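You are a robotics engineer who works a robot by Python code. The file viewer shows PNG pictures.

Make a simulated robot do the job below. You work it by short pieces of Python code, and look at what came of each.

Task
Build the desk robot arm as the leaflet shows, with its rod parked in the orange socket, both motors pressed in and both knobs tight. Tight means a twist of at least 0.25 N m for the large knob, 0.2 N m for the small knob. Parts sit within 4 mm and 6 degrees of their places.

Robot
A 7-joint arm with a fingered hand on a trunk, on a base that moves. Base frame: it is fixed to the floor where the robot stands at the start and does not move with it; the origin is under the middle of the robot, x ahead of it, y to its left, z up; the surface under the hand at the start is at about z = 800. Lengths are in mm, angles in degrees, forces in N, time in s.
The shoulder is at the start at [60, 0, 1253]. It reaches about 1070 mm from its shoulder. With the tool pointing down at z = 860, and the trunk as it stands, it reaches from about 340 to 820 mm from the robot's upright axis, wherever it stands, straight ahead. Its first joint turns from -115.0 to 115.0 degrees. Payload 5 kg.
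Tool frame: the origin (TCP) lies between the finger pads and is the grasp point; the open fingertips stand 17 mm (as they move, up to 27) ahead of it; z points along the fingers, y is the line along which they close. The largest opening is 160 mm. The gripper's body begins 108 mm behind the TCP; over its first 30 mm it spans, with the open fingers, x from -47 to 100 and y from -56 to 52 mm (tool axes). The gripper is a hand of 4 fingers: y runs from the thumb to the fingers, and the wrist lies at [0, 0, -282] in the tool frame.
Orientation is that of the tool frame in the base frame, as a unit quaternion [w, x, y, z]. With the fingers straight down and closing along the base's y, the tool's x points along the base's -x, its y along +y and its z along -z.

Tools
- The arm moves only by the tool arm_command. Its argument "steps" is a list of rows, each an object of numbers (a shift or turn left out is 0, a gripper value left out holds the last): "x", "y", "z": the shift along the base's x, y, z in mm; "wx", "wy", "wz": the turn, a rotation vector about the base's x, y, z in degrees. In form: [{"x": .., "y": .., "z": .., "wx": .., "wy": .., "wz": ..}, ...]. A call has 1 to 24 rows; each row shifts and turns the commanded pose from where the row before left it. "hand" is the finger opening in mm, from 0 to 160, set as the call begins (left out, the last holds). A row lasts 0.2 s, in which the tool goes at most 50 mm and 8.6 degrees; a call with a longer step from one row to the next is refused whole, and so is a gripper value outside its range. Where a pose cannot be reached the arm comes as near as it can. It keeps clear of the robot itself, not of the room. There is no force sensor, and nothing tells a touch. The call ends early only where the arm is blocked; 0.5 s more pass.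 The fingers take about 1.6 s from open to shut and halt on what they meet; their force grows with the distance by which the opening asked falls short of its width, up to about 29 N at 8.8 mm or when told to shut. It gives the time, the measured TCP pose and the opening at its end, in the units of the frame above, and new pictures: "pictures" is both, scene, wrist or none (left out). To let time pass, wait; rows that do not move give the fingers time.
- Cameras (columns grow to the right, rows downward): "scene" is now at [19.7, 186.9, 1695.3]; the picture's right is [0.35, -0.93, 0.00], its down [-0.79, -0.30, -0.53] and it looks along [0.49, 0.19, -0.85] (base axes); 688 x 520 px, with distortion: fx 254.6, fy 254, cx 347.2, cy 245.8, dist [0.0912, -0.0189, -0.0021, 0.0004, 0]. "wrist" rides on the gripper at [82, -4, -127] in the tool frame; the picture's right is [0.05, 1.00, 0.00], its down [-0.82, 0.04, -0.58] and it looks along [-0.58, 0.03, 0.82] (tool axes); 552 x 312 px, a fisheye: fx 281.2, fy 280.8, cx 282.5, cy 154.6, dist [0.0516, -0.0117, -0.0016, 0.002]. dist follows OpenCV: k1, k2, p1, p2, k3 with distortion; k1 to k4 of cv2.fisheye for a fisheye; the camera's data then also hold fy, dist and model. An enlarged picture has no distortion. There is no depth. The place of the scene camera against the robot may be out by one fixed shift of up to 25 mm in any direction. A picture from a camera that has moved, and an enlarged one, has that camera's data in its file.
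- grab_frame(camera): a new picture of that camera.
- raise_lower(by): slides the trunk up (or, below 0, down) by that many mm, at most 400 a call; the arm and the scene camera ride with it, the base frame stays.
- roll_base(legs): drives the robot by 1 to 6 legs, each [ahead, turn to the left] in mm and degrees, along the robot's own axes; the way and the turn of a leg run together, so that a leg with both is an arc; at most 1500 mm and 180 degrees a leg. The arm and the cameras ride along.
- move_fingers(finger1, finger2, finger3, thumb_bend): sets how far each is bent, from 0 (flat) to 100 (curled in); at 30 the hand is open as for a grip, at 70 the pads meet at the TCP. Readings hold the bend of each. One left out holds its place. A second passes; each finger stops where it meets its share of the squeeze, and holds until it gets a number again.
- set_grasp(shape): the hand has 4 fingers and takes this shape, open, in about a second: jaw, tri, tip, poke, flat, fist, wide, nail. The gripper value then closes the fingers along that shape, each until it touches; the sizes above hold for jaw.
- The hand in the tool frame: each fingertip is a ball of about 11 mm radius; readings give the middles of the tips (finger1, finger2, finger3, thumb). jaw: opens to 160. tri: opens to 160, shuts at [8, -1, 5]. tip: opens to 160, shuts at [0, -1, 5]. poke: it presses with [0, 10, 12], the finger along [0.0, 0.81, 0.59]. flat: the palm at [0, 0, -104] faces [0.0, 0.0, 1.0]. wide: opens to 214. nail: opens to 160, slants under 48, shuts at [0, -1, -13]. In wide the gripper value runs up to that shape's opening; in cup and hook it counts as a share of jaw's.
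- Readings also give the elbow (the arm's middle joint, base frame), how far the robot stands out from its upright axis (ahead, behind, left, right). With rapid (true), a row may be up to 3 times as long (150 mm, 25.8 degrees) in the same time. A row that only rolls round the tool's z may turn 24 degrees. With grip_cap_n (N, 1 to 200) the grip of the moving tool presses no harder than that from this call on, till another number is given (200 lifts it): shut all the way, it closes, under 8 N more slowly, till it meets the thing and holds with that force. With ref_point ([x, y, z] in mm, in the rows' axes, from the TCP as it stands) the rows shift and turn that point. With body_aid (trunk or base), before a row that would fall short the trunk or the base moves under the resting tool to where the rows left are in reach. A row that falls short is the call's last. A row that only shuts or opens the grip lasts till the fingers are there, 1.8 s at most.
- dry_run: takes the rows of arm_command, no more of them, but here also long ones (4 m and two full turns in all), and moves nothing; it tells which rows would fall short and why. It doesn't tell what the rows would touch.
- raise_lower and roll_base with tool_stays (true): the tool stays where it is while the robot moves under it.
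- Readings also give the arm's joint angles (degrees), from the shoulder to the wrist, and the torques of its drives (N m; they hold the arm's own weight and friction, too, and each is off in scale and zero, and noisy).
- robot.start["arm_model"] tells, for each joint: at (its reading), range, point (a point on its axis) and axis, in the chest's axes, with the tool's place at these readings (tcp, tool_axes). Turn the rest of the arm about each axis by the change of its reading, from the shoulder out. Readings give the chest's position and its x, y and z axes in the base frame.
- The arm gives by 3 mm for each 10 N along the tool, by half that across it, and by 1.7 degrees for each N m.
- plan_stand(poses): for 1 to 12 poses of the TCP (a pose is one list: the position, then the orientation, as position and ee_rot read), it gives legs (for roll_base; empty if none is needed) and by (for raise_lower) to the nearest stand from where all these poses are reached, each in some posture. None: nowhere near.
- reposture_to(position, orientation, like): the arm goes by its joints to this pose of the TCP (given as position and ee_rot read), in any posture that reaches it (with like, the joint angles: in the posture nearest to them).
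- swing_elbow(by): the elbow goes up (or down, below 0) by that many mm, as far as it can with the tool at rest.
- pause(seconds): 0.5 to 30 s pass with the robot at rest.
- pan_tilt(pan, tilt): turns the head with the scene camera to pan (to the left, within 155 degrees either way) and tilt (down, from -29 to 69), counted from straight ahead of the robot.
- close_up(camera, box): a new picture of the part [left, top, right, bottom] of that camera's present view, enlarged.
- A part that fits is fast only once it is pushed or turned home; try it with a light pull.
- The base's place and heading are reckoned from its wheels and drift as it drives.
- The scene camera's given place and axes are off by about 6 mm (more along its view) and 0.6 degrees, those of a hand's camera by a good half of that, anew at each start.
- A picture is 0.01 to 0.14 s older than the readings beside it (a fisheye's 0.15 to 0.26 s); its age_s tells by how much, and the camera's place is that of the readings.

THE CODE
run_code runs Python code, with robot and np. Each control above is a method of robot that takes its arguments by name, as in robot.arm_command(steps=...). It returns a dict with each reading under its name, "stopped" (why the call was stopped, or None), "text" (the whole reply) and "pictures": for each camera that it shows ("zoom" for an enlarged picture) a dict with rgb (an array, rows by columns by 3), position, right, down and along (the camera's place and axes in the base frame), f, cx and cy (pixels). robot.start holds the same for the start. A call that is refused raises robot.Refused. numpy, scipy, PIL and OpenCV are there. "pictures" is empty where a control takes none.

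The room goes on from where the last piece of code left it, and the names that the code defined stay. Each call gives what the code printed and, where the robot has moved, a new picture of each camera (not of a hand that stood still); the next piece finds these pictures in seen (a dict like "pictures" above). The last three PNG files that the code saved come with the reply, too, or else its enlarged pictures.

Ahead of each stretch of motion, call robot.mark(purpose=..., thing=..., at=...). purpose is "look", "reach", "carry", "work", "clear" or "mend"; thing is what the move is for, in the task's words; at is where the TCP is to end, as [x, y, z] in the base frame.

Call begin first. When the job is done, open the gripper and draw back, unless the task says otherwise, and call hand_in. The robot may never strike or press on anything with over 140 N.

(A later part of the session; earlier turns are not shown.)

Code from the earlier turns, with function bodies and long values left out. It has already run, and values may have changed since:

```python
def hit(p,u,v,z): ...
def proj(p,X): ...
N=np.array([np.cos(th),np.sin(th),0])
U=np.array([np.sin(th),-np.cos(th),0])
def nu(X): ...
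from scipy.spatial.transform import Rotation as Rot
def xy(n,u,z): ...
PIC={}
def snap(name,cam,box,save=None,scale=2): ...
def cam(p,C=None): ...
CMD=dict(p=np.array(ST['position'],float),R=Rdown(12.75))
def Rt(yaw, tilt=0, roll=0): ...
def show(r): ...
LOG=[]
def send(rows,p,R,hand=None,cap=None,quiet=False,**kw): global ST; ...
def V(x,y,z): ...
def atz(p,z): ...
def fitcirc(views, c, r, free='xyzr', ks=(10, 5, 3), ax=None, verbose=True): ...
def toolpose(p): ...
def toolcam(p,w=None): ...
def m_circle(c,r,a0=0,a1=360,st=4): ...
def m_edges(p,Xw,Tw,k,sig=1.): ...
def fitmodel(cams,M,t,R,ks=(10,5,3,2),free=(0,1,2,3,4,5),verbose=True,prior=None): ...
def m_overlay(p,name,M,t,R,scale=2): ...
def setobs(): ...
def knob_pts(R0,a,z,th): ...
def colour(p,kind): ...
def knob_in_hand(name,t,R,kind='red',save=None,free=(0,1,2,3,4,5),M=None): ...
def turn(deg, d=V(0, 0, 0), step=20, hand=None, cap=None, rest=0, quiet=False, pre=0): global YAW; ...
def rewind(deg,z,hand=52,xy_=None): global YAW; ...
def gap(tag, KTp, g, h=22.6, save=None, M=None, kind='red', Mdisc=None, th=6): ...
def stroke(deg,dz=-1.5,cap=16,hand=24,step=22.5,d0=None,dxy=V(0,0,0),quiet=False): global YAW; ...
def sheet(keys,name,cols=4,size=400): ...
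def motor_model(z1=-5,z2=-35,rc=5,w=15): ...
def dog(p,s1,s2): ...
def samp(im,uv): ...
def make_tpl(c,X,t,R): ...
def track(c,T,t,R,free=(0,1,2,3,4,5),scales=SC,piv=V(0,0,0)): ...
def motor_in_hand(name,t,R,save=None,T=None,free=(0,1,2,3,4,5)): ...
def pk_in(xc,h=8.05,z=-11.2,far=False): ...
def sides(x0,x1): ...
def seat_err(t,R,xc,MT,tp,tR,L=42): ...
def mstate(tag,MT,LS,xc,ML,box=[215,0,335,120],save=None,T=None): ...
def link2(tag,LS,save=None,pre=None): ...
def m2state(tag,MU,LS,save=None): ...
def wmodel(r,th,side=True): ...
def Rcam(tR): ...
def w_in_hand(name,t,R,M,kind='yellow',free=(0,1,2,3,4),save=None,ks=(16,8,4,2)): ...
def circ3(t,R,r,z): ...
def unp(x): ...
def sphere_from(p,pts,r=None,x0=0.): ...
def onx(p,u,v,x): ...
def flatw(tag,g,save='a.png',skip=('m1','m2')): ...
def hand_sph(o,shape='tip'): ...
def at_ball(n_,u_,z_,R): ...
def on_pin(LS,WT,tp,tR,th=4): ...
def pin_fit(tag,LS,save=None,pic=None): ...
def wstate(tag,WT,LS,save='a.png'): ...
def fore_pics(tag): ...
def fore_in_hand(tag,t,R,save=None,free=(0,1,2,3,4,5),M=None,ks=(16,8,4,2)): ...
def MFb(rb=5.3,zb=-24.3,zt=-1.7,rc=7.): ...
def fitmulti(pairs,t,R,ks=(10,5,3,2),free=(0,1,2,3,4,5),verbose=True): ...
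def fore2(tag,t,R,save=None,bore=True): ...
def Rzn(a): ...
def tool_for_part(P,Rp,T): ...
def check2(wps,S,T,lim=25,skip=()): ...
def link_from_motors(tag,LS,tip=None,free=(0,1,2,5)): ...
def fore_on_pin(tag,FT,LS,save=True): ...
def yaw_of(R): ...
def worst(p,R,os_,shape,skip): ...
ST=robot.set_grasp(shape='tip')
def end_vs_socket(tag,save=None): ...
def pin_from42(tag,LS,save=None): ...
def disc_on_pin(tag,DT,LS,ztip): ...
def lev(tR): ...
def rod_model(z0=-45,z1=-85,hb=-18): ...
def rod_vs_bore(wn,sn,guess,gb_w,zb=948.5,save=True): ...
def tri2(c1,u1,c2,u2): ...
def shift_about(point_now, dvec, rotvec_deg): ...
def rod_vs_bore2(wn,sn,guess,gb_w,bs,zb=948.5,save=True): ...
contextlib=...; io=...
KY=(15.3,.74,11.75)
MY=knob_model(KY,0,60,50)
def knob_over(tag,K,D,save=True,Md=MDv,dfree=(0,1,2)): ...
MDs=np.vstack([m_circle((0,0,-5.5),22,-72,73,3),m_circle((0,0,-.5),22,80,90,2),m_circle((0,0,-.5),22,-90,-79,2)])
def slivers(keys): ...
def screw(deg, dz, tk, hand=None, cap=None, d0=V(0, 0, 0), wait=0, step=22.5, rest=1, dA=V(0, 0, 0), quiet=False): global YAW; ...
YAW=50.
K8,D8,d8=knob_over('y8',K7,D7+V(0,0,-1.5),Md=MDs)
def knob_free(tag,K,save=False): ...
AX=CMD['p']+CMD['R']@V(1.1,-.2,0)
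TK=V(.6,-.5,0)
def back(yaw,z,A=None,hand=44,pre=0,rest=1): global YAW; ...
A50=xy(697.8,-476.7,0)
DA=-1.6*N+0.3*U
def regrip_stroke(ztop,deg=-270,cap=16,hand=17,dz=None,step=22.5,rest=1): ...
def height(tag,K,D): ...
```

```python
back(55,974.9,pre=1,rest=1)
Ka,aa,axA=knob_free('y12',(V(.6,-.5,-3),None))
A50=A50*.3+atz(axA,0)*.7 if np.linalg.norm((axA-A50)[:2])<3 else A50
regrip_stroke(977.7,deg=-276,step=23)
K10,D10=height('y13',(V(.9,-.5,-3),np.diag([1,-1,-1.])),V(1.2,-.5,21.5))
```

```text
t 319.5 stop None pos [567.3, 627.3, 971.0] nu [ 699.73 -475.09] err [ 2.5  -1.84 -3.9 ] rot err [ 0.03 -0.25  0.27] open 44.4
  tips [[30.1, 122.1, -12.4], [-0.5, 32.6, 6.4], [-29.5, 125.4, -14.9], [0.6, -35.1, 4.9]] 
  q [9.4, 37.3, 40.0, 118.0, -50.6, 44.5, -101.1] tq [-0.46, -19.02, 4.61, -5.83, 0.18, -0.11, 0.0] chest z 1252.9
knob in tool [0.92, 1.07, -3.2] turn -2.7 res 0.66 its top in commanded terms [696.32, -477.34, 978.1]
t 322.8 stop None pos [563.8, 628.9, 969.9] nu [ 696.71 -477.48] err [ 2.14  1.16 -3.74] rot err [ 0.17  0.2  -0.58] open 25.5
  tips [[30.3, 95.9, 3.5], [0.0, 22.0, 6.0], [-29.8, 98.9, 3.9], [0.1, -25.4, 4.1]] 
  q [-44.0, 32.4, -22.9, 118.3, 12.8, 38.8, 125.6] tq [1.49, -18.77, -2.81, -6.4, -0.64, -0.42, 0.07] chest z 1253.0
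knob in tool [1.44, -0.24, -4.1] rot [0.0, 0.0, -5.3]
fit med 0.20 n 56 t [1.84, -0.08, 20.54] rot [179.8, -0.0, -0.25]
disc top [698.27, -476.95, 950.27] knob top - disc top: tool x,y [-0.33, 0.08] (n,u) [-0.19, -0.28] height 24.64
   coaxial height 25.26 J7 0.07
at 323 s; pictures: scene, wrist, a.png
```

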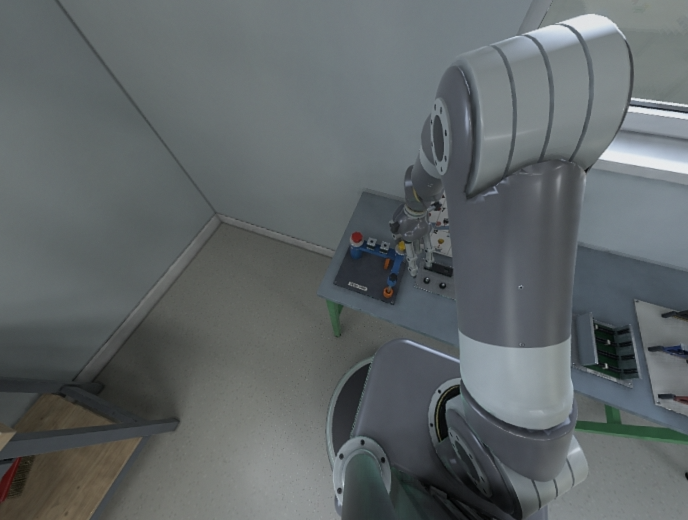

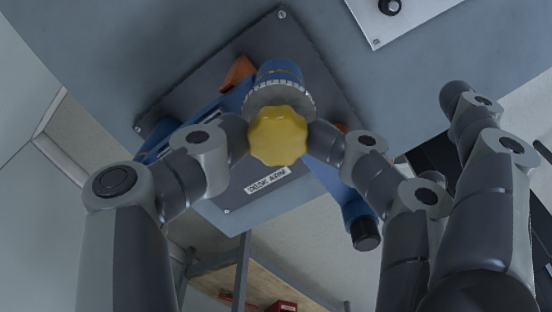

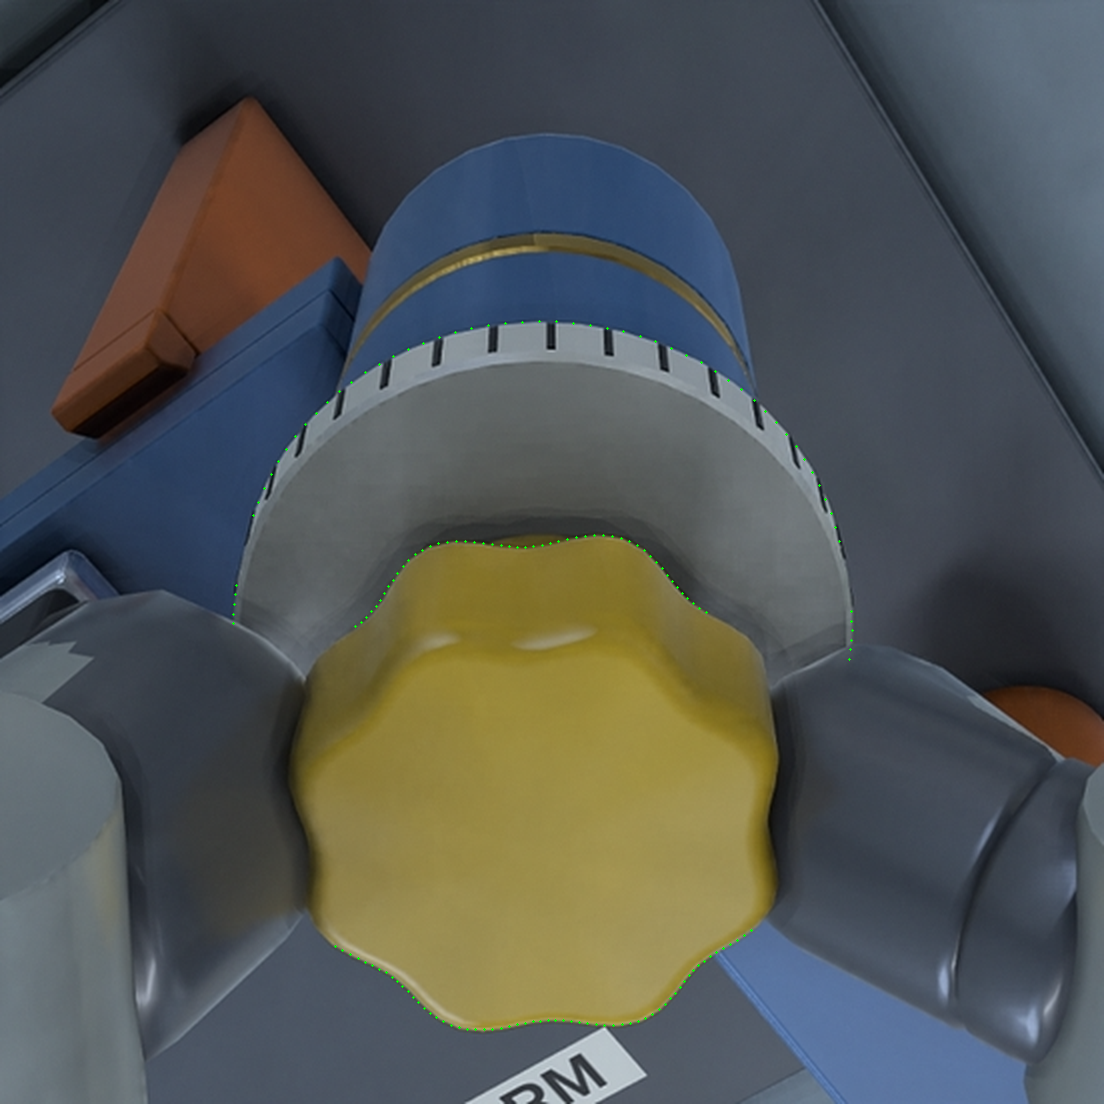

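```python
A50=xy(697.3,-476.8,0); DA=-1.4*N+0.5*U
back(54,974.2,pre=1,rest=1)
Ka,aa,axA=knob_free('y14',(V(.6,-.5,-3),None))
A50=A50*.5+atz(axA,0)*.5 if np.linalg.norm((axA-A50)[:2])<3 else A50
regrip_stroke(977.0,deg=-275,step=23)
K11,D11=height('y15',(V(.9,-.5,-3),np.diag([1,-1,-1.])),V(1.2,-.5,20.5))
```

```text
t 326.9 stop None pos [567.3, 627.9, 970.1] nu [ 699.87 -475.68] err [ 3.   -1.23 -4.1 ] rot err [ 0.06 -0.1  -0.03] open 44.1
  tips [[29.9, 122.4, -12.6], [-0.4, 32.3, 6.4], [-29.8, 123.5, -13.9], [-0.8, -36.0, 3.8]] 
  q [9.0, 37.4, 39.6, 118.0, -50.5, 44.2, -99.5] tq [-0.64, -18.36, 4.73, -6.19, 0.19, -0.12, 0.03] chest z 1253.6
knob in tool [0.57, -0.53, -3.31] turn 0.1 res 0.58 its top in commanded terms [697.34, -476.81, 977.51]
t 331.0 stop None pos [564.1, 627.4, 968.5] nu [ 696.64 -475.95] err [ 1.57  0.01 -4.45] rot err [-0.08  0.14 -0.83] open 27.2
  tips [[30.3, 94.9, 3.8], [0.2, 21.4, 6.2], [-30.4, 94.6, 4.0], [-0.4, -25.7, 2.7]] 
  q [-44.5, 32.7, -23.5, 118.2, 12.9, 39.0, 125.8] tq [2.53, -19.35, -3.6, -6.33, -0.73, -0.5, -0.02] chest z 1253.2
knob in tool [1.3, -0.71, -4.56] rot [0.0, 0.0, -2.1]
fit med 0.22 n 52 t [1.73, -0.58, 19.14] rot [-179.9, -0.0, 0.03]
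disc top [699.6, -476.5, 948.99] knob top - disc top: tool x,y [-0.42, 0.17] (n,u) [-0.2, -0.41] height 23.7
   coaxial height 24.49 J7 -0.02
at 331 s; pictures: scene, wrist, a.png
```

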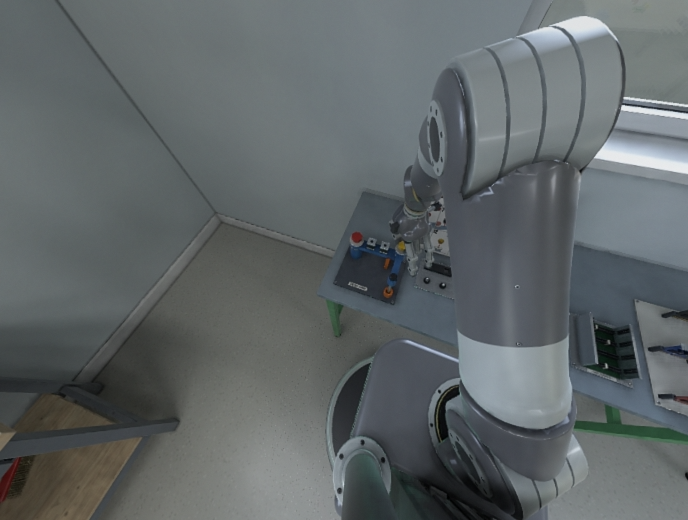

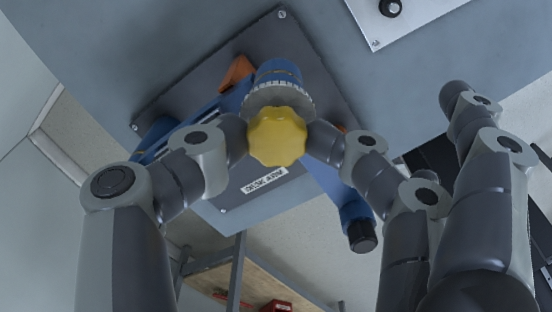

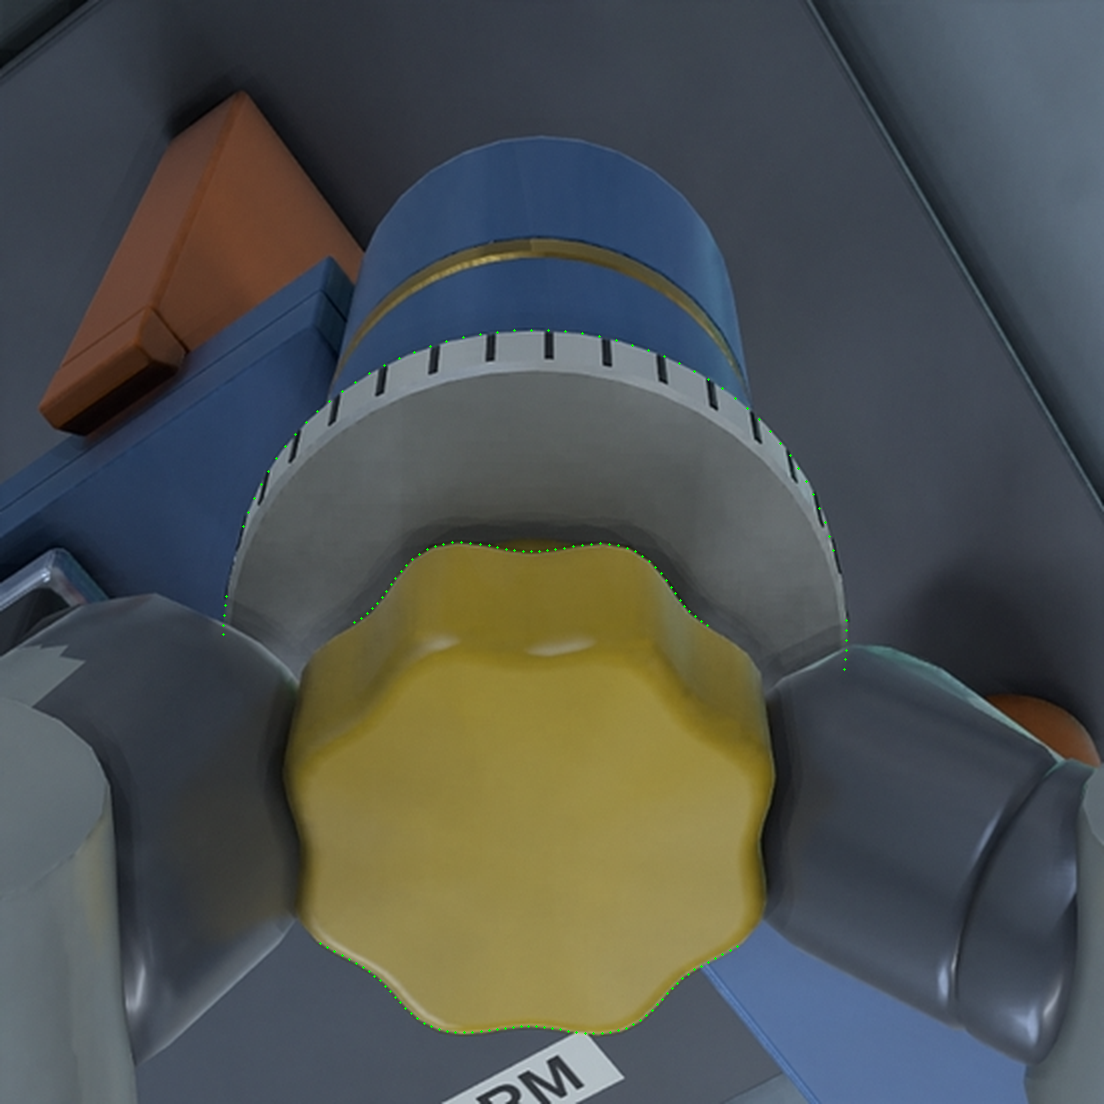

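```python
DA=-1.7*N+0.3*U
back(51.5,973.4,pre=1,rest=1)
Ka,aa,axA=knob_free('y16',(V(.6,-.5,-3),None))
A50=A50*.5+atz(axA,0)*.5 if np.linalg.norm((axA-A50)[:2])<3 else A50
regrip_stroke(976.3,deg=-160,step=23,rest=0)
print('J7',ST['joint torques'][6])
if ST['joint torques'][6]<0.13:
    screw(-113,-.45,TK,dA=DA*113/270,step=23,rest=1)
K12,D12=height('y17',(V(.9,-.5,-3),np.diag([1,-1,-1.])),V(1.2,-.5,19.5))
```

```text
t 335.0 stop None pos [567.3, 626.6, 969.9] nu [ 699.56 -474.41] err [ 2.95 -2.55 -3.5 ] rot err [-0.22  0.13  0.05] open 44.3
  tips [[29.8, 125.3, -14.8], [-0.5, 31.8, 6.0], [-30.8, 124.9, -15.6], [0.4, -35.1, 3.9]] 
  q [9.2, 37.6, 39.6, 117.7, -50.5, 44.7, -97.7] tq [-0.41, -19.25, 4.64, -5.98, 0.18, -0.1, 0.01] chest z 1253.3
knob in tool [-0.49, 1.91, -3.71] turn 1.2 res 0.59 its top in commanded terms [696.11, -479.16, 977.11]
t 337.7 stop None pos [566.0, 625.6, 967.8] nu [ 698.06 -473.75] err [ 2.8  -2.74 -4.84] rot err [0.17 0.16 0.02] open 29.3
  tips [[29.5, 94.7, 3.5], [0.0, 22.2, 5.2], [-30.0, 93.5, 4.2], [-0.3, -26.4, 3.7]] 
  q [-20.0, 30.7, 4.7, 118.2, -13.6, 36.3, 36.0] tq [-0.79, -21.86, 1.17, -7.12, 0.09, -0.33, 0.01] chest z 1253.5
J7 0.01
t 339.2 stop None pos [564.2, 625.7, 968.2] nu [ 696.34 -474.27] err [ 2.87 -2.83 -3.99] rot err [ 0.14  0.08 -0.8 ] open 28.8
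  tips [[29.5, 94.7, 3.5], [0.4, 21.7, 5.7], [-30.0, 93.5, 4.2], [-0.3, -26.4, 3.7]] 
  q [-44.2, 32.6, -23.1, 118.6, 13.3, 38.3, 126.1] tq [-0.7, -19.6, -1.77, -5.64, -0.05, 0.55, 0.01] chest z 1254.0
knob in tool [0.47, -0.93, -4.57] rot [0.0, 0.0, -2.5]
fit med 0.20 n 49 t [0.76, -0.85, 19.22] rot [179.87, -0.0, -0.17]
disc top [697.9, -476.1, 948.82] knob top - disc top: tool x,y [-0.25, 0.02] (n,u) [-0.17, -0.19] height 23.79
   coaxial height 24.26 J7 0.01
at 339 s; pictures: scene, wrist, a.png
```

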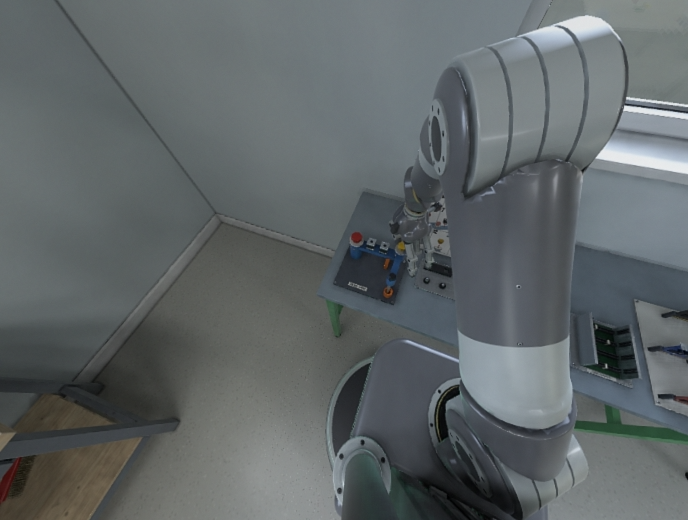

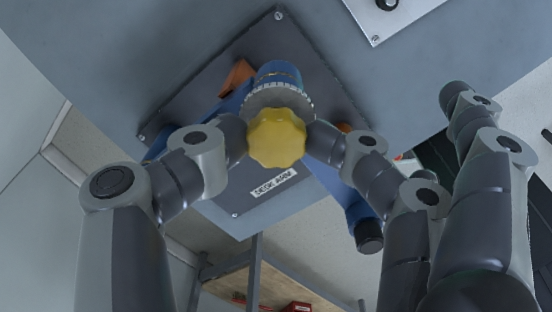

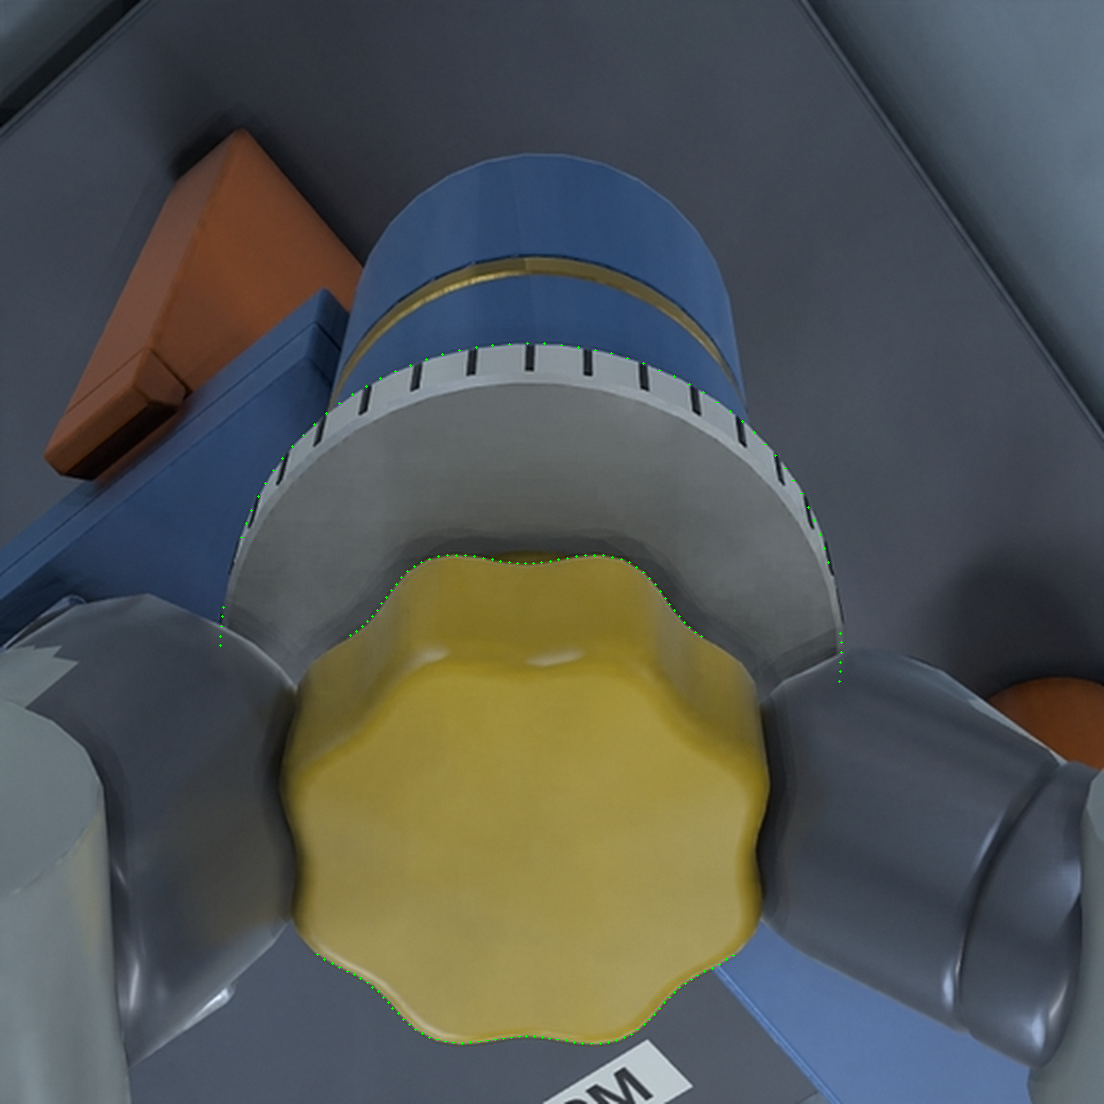

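```python
MDn=np.vstack([m_circle((0,0,-5.5),22,-72,73,3),m_circle((0,0,-.5),22,-66,67,3)[:0]])
print(ST['text'])
for tag,z in (('y7',24),('y8',22.2),('y11',21.5),('y13',20.5),('y15',19.1),('y17',19.2)):
    tp,tR=toolpose(PIC[tag]); L=lev(tR)
    with contextlib.redirect_stdout(io.StringIO()):
        K=knob_in_hand(tag,V(1.2,-.5,-4),Rot.from_euler('z',-3.5,degrees=True).as_matrix()@np.diag([1,-1,-1.]),kind='yellow',M=MY,free=(0,1,2,5))
    c=toolcam(PIC[tag+'h']); t,R=fitmodel([c],MDn,V(K[0][0]+.3,K[0][1],z),L,ks=(12,6,3,2),free=(0,1,2),verbose=False)
    # boss under the washer: fixed to the link
    print(tag,'knob',K[0].round(2).tolist(),'disc',t.round(2).tolist(),'h',round(t[2]-K[0][2],2),'coax',round(t[2]-K[0][2]-(K[0]-t)[0]/.53,2))
snap('sy17','scene',[388,235,416,263],'b.png',2)
sheet(['y8h','y11h','y13h','y15h','y17h'],'a.png',3,460)
```

```text
time_s: 339.2
position: [564.2, 625.7, 968.2]
ee_rot: [-0.001, 0.969, -0.247, -0.001]
opening: 28.8
shape: tip
bend: [27.0, 64.0, 28.0, 63.0]
fingertips: [[29.5, 94.7, 3.5], [0.4, 21.7, 5.7], [-30.0, 93.5, 4.2], [-0.3, -26.4, 3.7]]
joint angles: [-44.2, 32.6, -23.1, 118.6, 13.3, 38.3, 126.1]
joint torques: [-0.7, -19.6, -1.77, -5.64, -0.05, 0.55, 0.01]
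elbow: [336.4, 539.0, 1559.0]
joints allow a turn about the tool's z of: [120.0, -360.0]
trunk travel left (down, up): [-862.0, 128.0]
robot x, y, heading: [134.5, 328.9, 12.8]
stands out: [576.0, 302.0, 345.0, 345.0]
chest position: [134.3, 332.0, 1254.0]
chest axes: [[0.9754, 0.2205, -0.0005], [-0.2205, 0.9754, -0.0001], [0.0004, 0.0002, 1.0]]
head pan, tilt: [20.8, 58.1]
y7 knob [1.5, -0.13, -3.13] disc [1.98, -0.31, 24.55] h 27.68 coax 28.59
y8 knob [1.83, -0.62, -4.23] disc [2.35, -0.5, 21.89] h 26.13 coax 27.09
y11 knob [1.31, -0.45, -4.21] disc [1.56, -0.26, 21.43] h 25.64 coax 26.1
y13 knob [1.44, -0.24, -4.1] disc [1.82, -0.08, 20.58] h 24.68 coax 25.39
y15 knob [1.3, -0.71, -4.56] disc [1.87, -0.58, 18.73] h 23.3 coax 24.37
y17 knob [0.46, -0.93, -4.57] disc [0.81, -0.86, 19.09] h 23.65 coax 24.3
at 339 s; pictures: b.png, a.png
```

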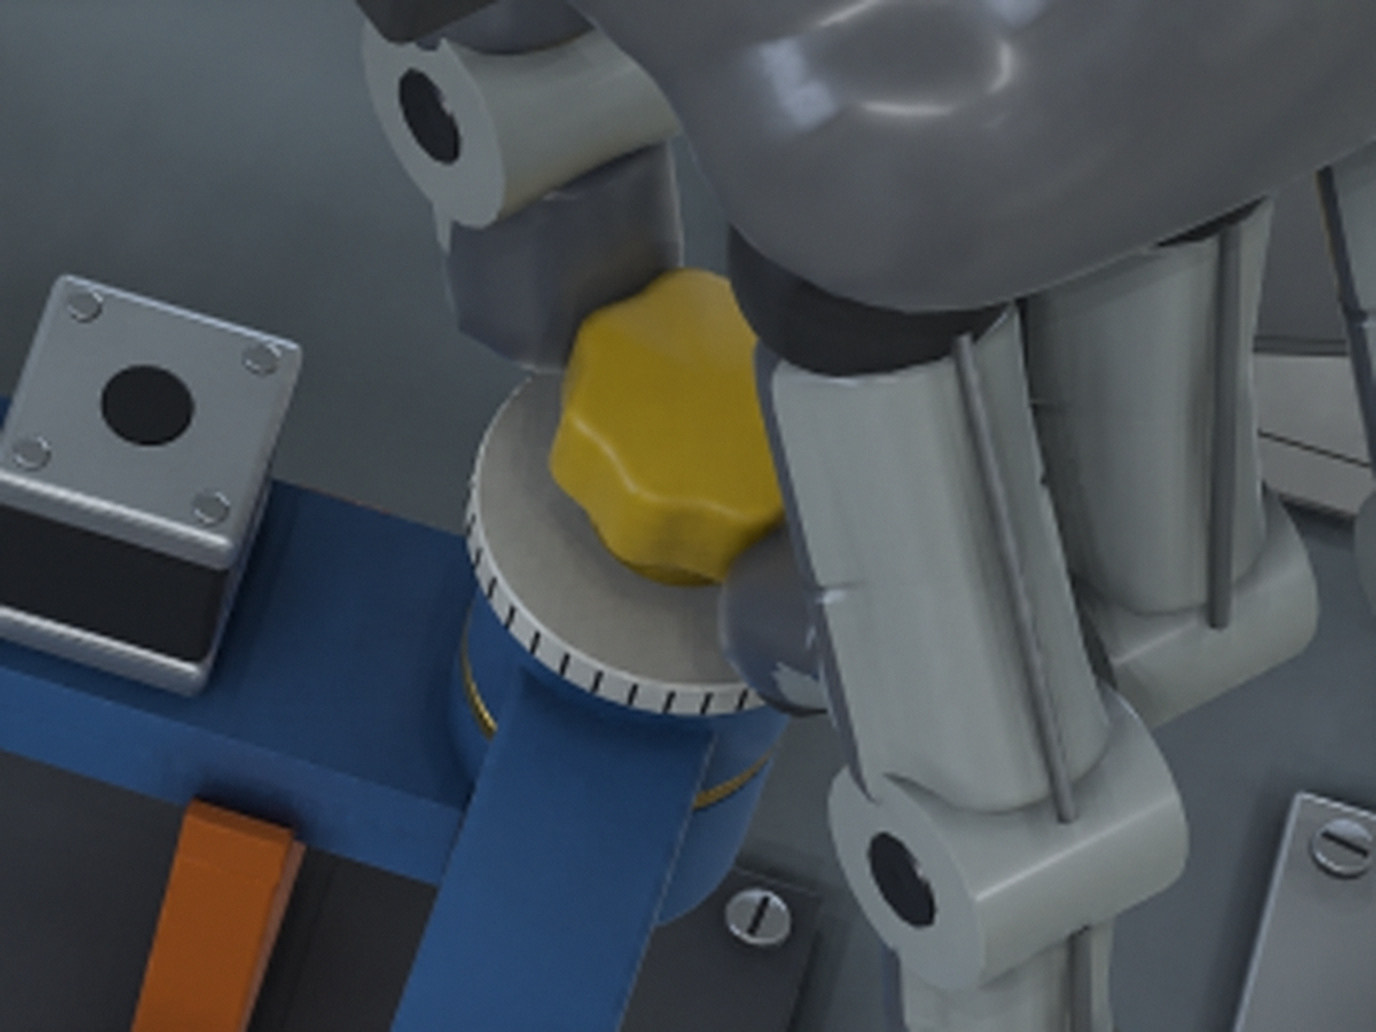

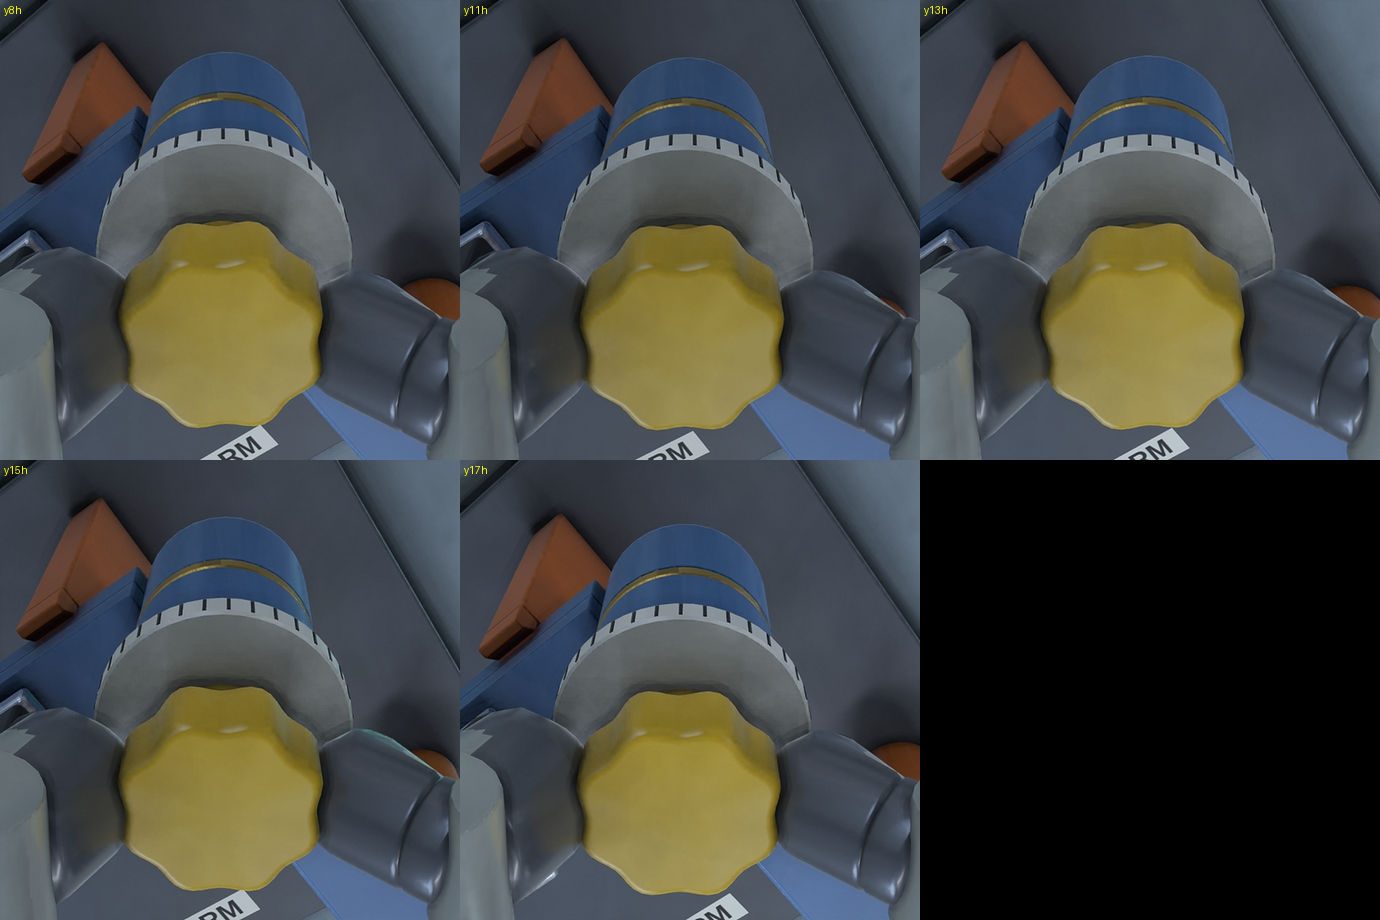

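```python
def scene_reg(name):
    c=cam(PIC[name]); m,_=fitcirc([(c,np.arange(0,360,5))],xy(698.5,-531,937),5.02,free='xy',ks=(20,10,5,3),verbose=False)
    c2=dict(c); c2['position']=c['position']+(xy(699.2,-532.4,937)-m); c2.pop('_g',None); return c2
ca,cb,cc=scene_reg('sfin0'),scene_reg('sy17'),scene_reg('sd8')
DS=np.vstack([m_circle((0,0,-5.5),22,130,200,3),m_circle((0,0,-.5),22,75,100,3)])
for c_ in (cc,ca):
    t,_=fitmodel([c_],np.vstack([m_circle((0,0,-5.5),22,130,250,3),m_circle((0,0,-.5),22,-60,90,3)]),xy(698.6,-475.3,949.5),np.eye(3),ks=(10,5,3),free=(0,1)); print(nu(t))
tD=t
t2,_=fitmodel([cb],DS,tD,np.eye(3),ks=(8,4,2),free=(2,)); print('disc now',t2[2]-tD[2])
ky=colour(cb,'yellow'); yawK=13.7+YAW+2.5; RKn=Rot.from_euler('z',yawK,degrees=True).as_matrix()
def arcs(a0,a1,z,dr=0): return knob_pts(KY[0]+dr,KY[1],z,np.radians(np.arange(a0,a1,2.)-yawK))
Mk=np.vstack([arcs(5,95,-.6,-.15),arcs(125,175,-KY[2])])
t3,R3=fitmodel([ky],Mk,tD+V(0,0,23.5),RKn,ks=(10,5,3),free=(2,5)); print('knob top over the disc',t3[2]-tD[2])
m_overlay(cb,'a.png',np.vstack([np.hstack([t2+DS[:,:3],DS[:,3:]]),np.hstack([t3+Mk[:,:3]@R3.T,Mk[:,3:]]),m_circle(atz(tD,t3[2]-22.5),10,150,230,6)]),V(0,0,0),np.eye(3))
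```

```text
fit med 0.22 n 90 t [565.95, 627.05, 949.5] rot [0.0, 0.0, 0.0]
[ 698.4 -475.2  949.5]
fit med 0.22 n 87 t [565.9, 627.0, 949.5] rot [0.0, 0.0, 0.0]
[ 698.3 -475.1  949.5]
fit med 0.22 n 33 t [565.9, 627.0, 949.01] rot [0.0, 0.0, 0.0]
disc now -0.4942787834017963
fit med 0.51 n 61 t [565.9, 627.0, 972.35] rot [0.0, 0.0, 154.01]
knob top over the disc 22.84683868981847
at 339 s; pictures: a.png
```

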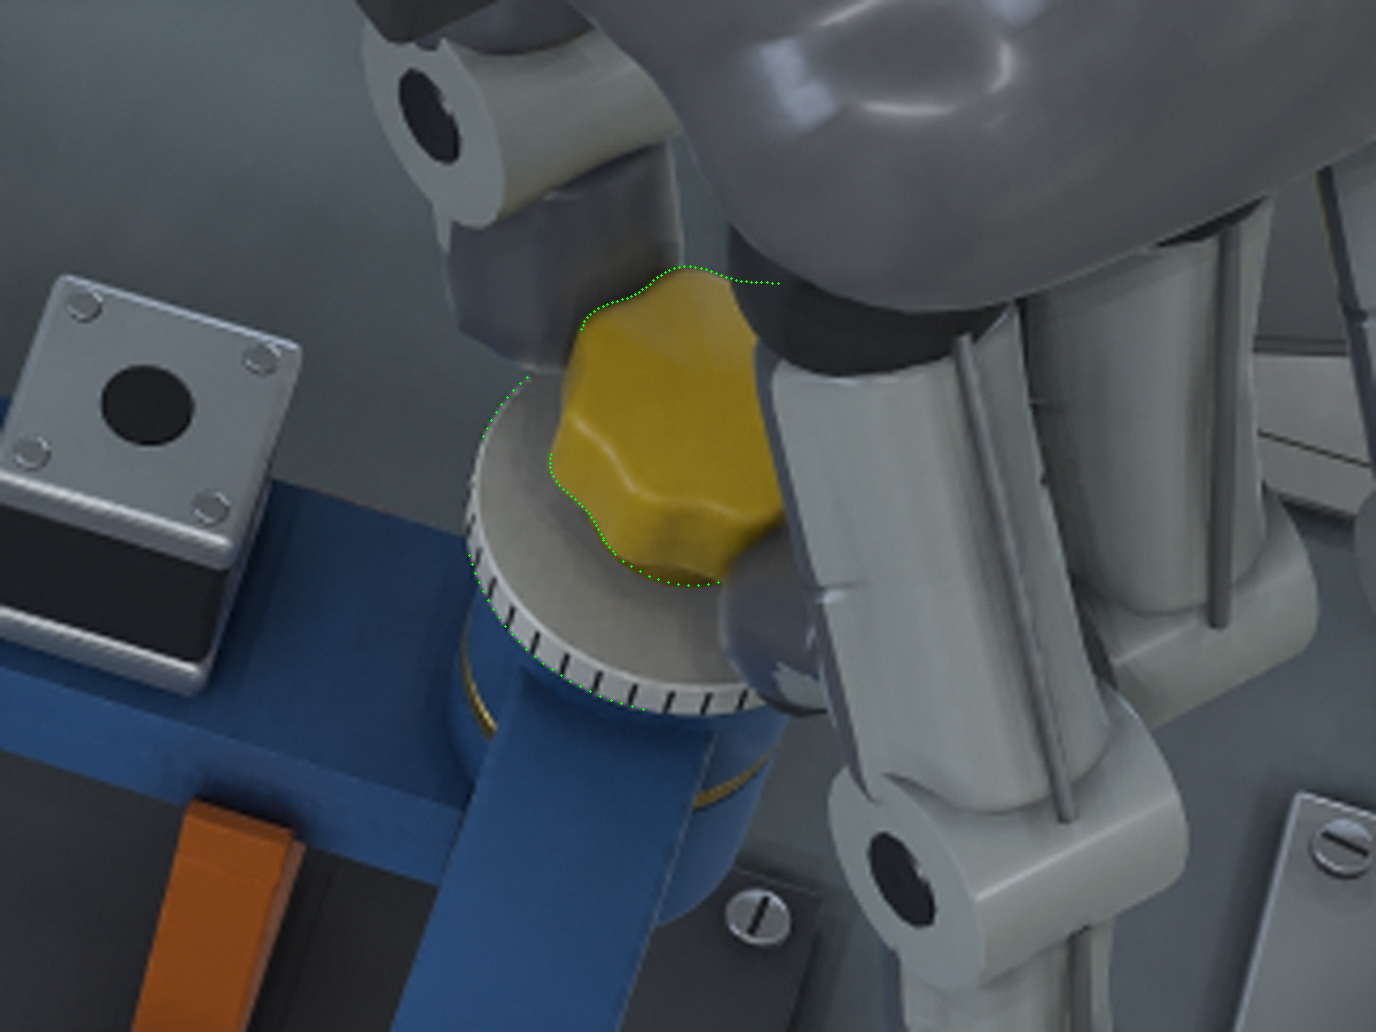

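```python
A50=xy(696.7,-477.6,0)
back(51,973.9,pre=1,rest=2)
Ka,aa,axA=knob_free('y18',(V(.6,-.5,-3),None),save=True)
K13,D13=height('y18',Ka,Ka[0]+V(.3,0,23.5))
```

```text
t 343.4 stop None pos [567.4, 627.3, 970.0] nu [ 699.83 -475.07] err [ 3.83 -2.47 -3.9 ] rot err [ 0.06 -0.1  -0.02] open 44.8
  tips [[29.9, 125.0, -15.2], [0.4, 32.2, 6.5], [-30.2, 124.7, -15.2], [0.4, -34.6, 4.4]] 
  q [9.0, 37.5, 39.5, 117.9, -50.5, 44.2, -96.6] tq [-0.73, -19.33, 4.74, -6.06, 0.19, -0.1, 0.05] chest z 1253.0
knob in tool [1.04, 0.05, -1.94] turn 0.7 res 0.53 its top in commanded terms [695.99, -477.6, 975.84]
knob in tool [1.06, 0.05, -1.95] rot [0.0, 0.0, 0.7]
fit med 0.12 n 55 t [1.6, -0.23, 20.77] rot [179.92, -0.0, -0.25]
disc top [698.86, -475.12, 949.14] knob top - disc top: tool x,y [-0.48, -0.31] (n,u) [0.06, -0.57] height 22.73
   coaxial height 23.64 J7 0.05
at 343 s; pictures: scene, wrist, a.png
```

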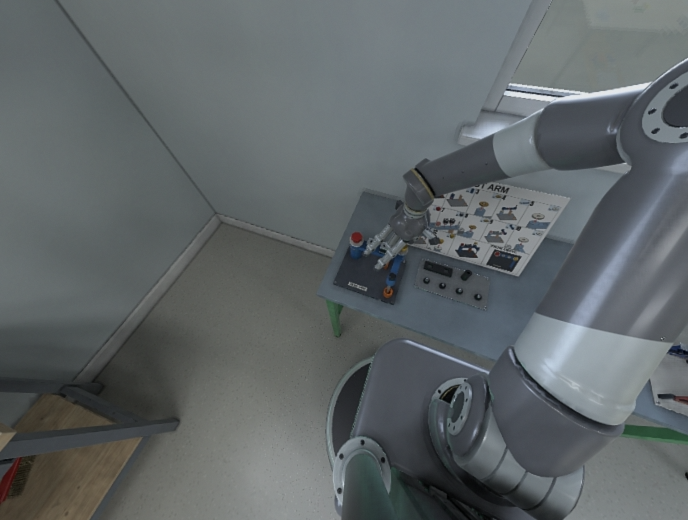

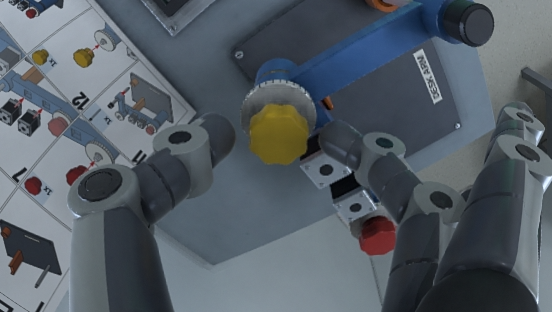

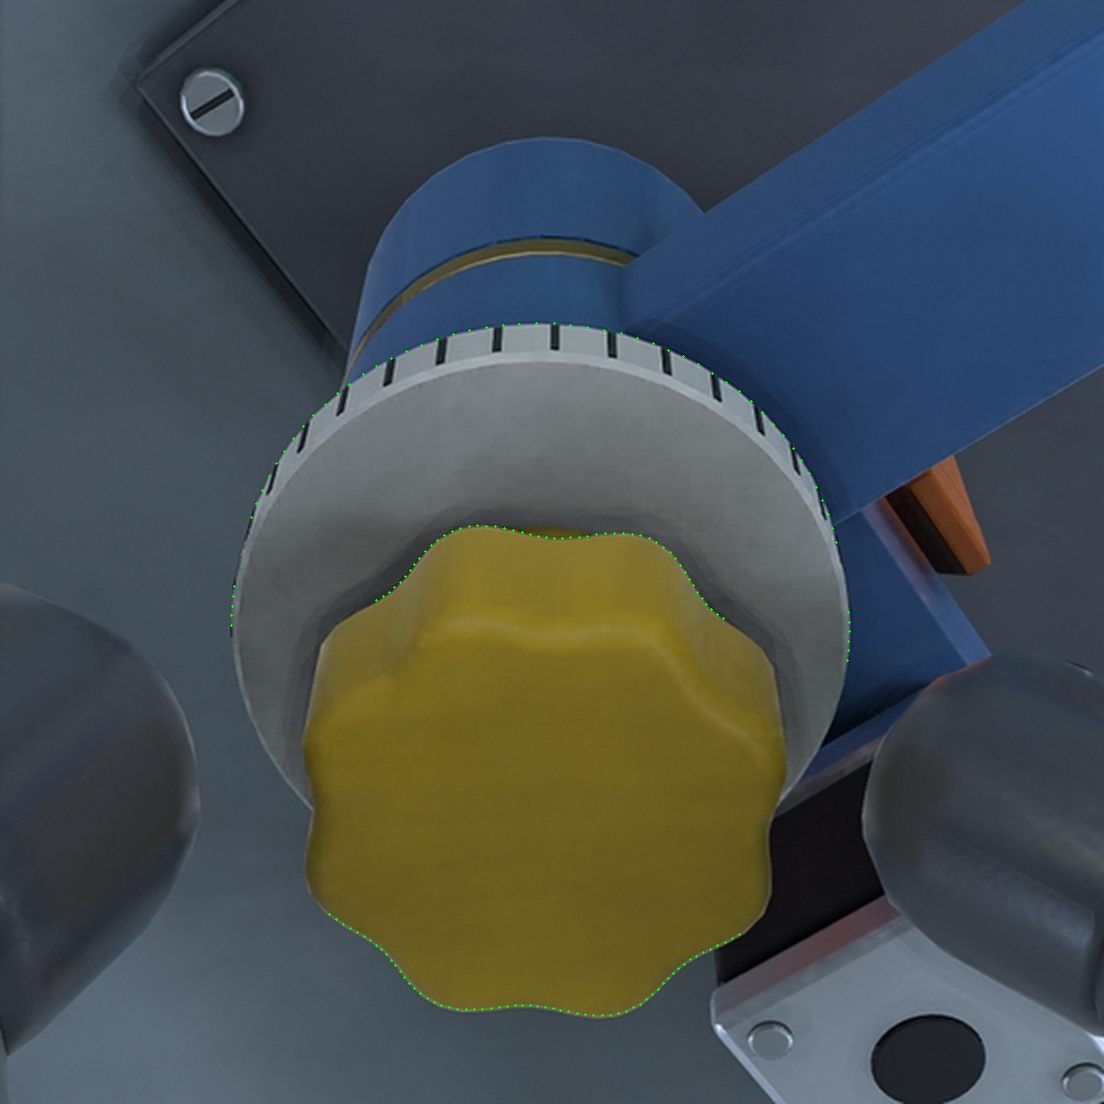

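```python
A50=xy(696.2,-477.7,0); DA=-1.0*N+0.5*U
q=atz(A50-Rt(YAW)@TK,973.5)
screw(-45,-.15,TK,hand=17,cap=29,d0=q-CMD['p'],wait=3,dA=DA/6,step=15,rest=0,quiet=True)
hist=[(YAW,ST['joint torques'][6],ST['opening'])]
while ST['joint torques'][6]<0.12 and YAW>-170:
    screw(-45,-.15,TK,dA=DA/6,step=22.5,rest=0,quiet=True); hist.append((YAW,ST['joint torques'][6],ST['opening']))
print(hist); show(ST)
K14,D14=height('y19',(V(.9,-.5,-2.5),Rot.from_euler('z',-4,degrees=True).as_matrix()@np.diag([1,-1,-1.])),V(1.2,-.5,20.5))
snap('sy19','scene',[375,232,425,305],'b.png',2)
```

```text
[(6, 0.01, 28.0), (-39, 0.11, 27.8), (-84, 0.37, 27.8)]
t 347.6 stop None pos [566.3, 624.5, 968.6] nu [ 698.09 -472.61] err [ 2.8  -3.74 -4.45] rot err [-0.09  0.07  0.09] open 27.8
  tips [[29.9, 94.7, 5.1], [0.2, 22.9, 4.9], [-30.1, 94.3, 4.4], [-0.3, -24.2, 3.4]] 
  q [-15.2, 31.1, 10.4, 118.2, -19.9, 36.8, 16.5] tq [-3.19, -21.18, 3.2, -7.94, 0.99, -0.75, 0.37] chest z 1253.2
knob in tool [1.34, -0.18, -3.09] rot [0.0, 0.0, -3.9]
fit med 0.13 n 53 t [1.56, -0.08, 19.67] rot [179.85, -0.0, -0.23]
disc top [696.52, -473.74, 950.03] knob top - disc top: tool x,y [-0.16, 0.03] (n,u) [-0.02, 0.16] height 22.75
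   coaxial height 23.05 J7 0.37
at 348 s; pictures: scene, wrist, a.png, b.png
```

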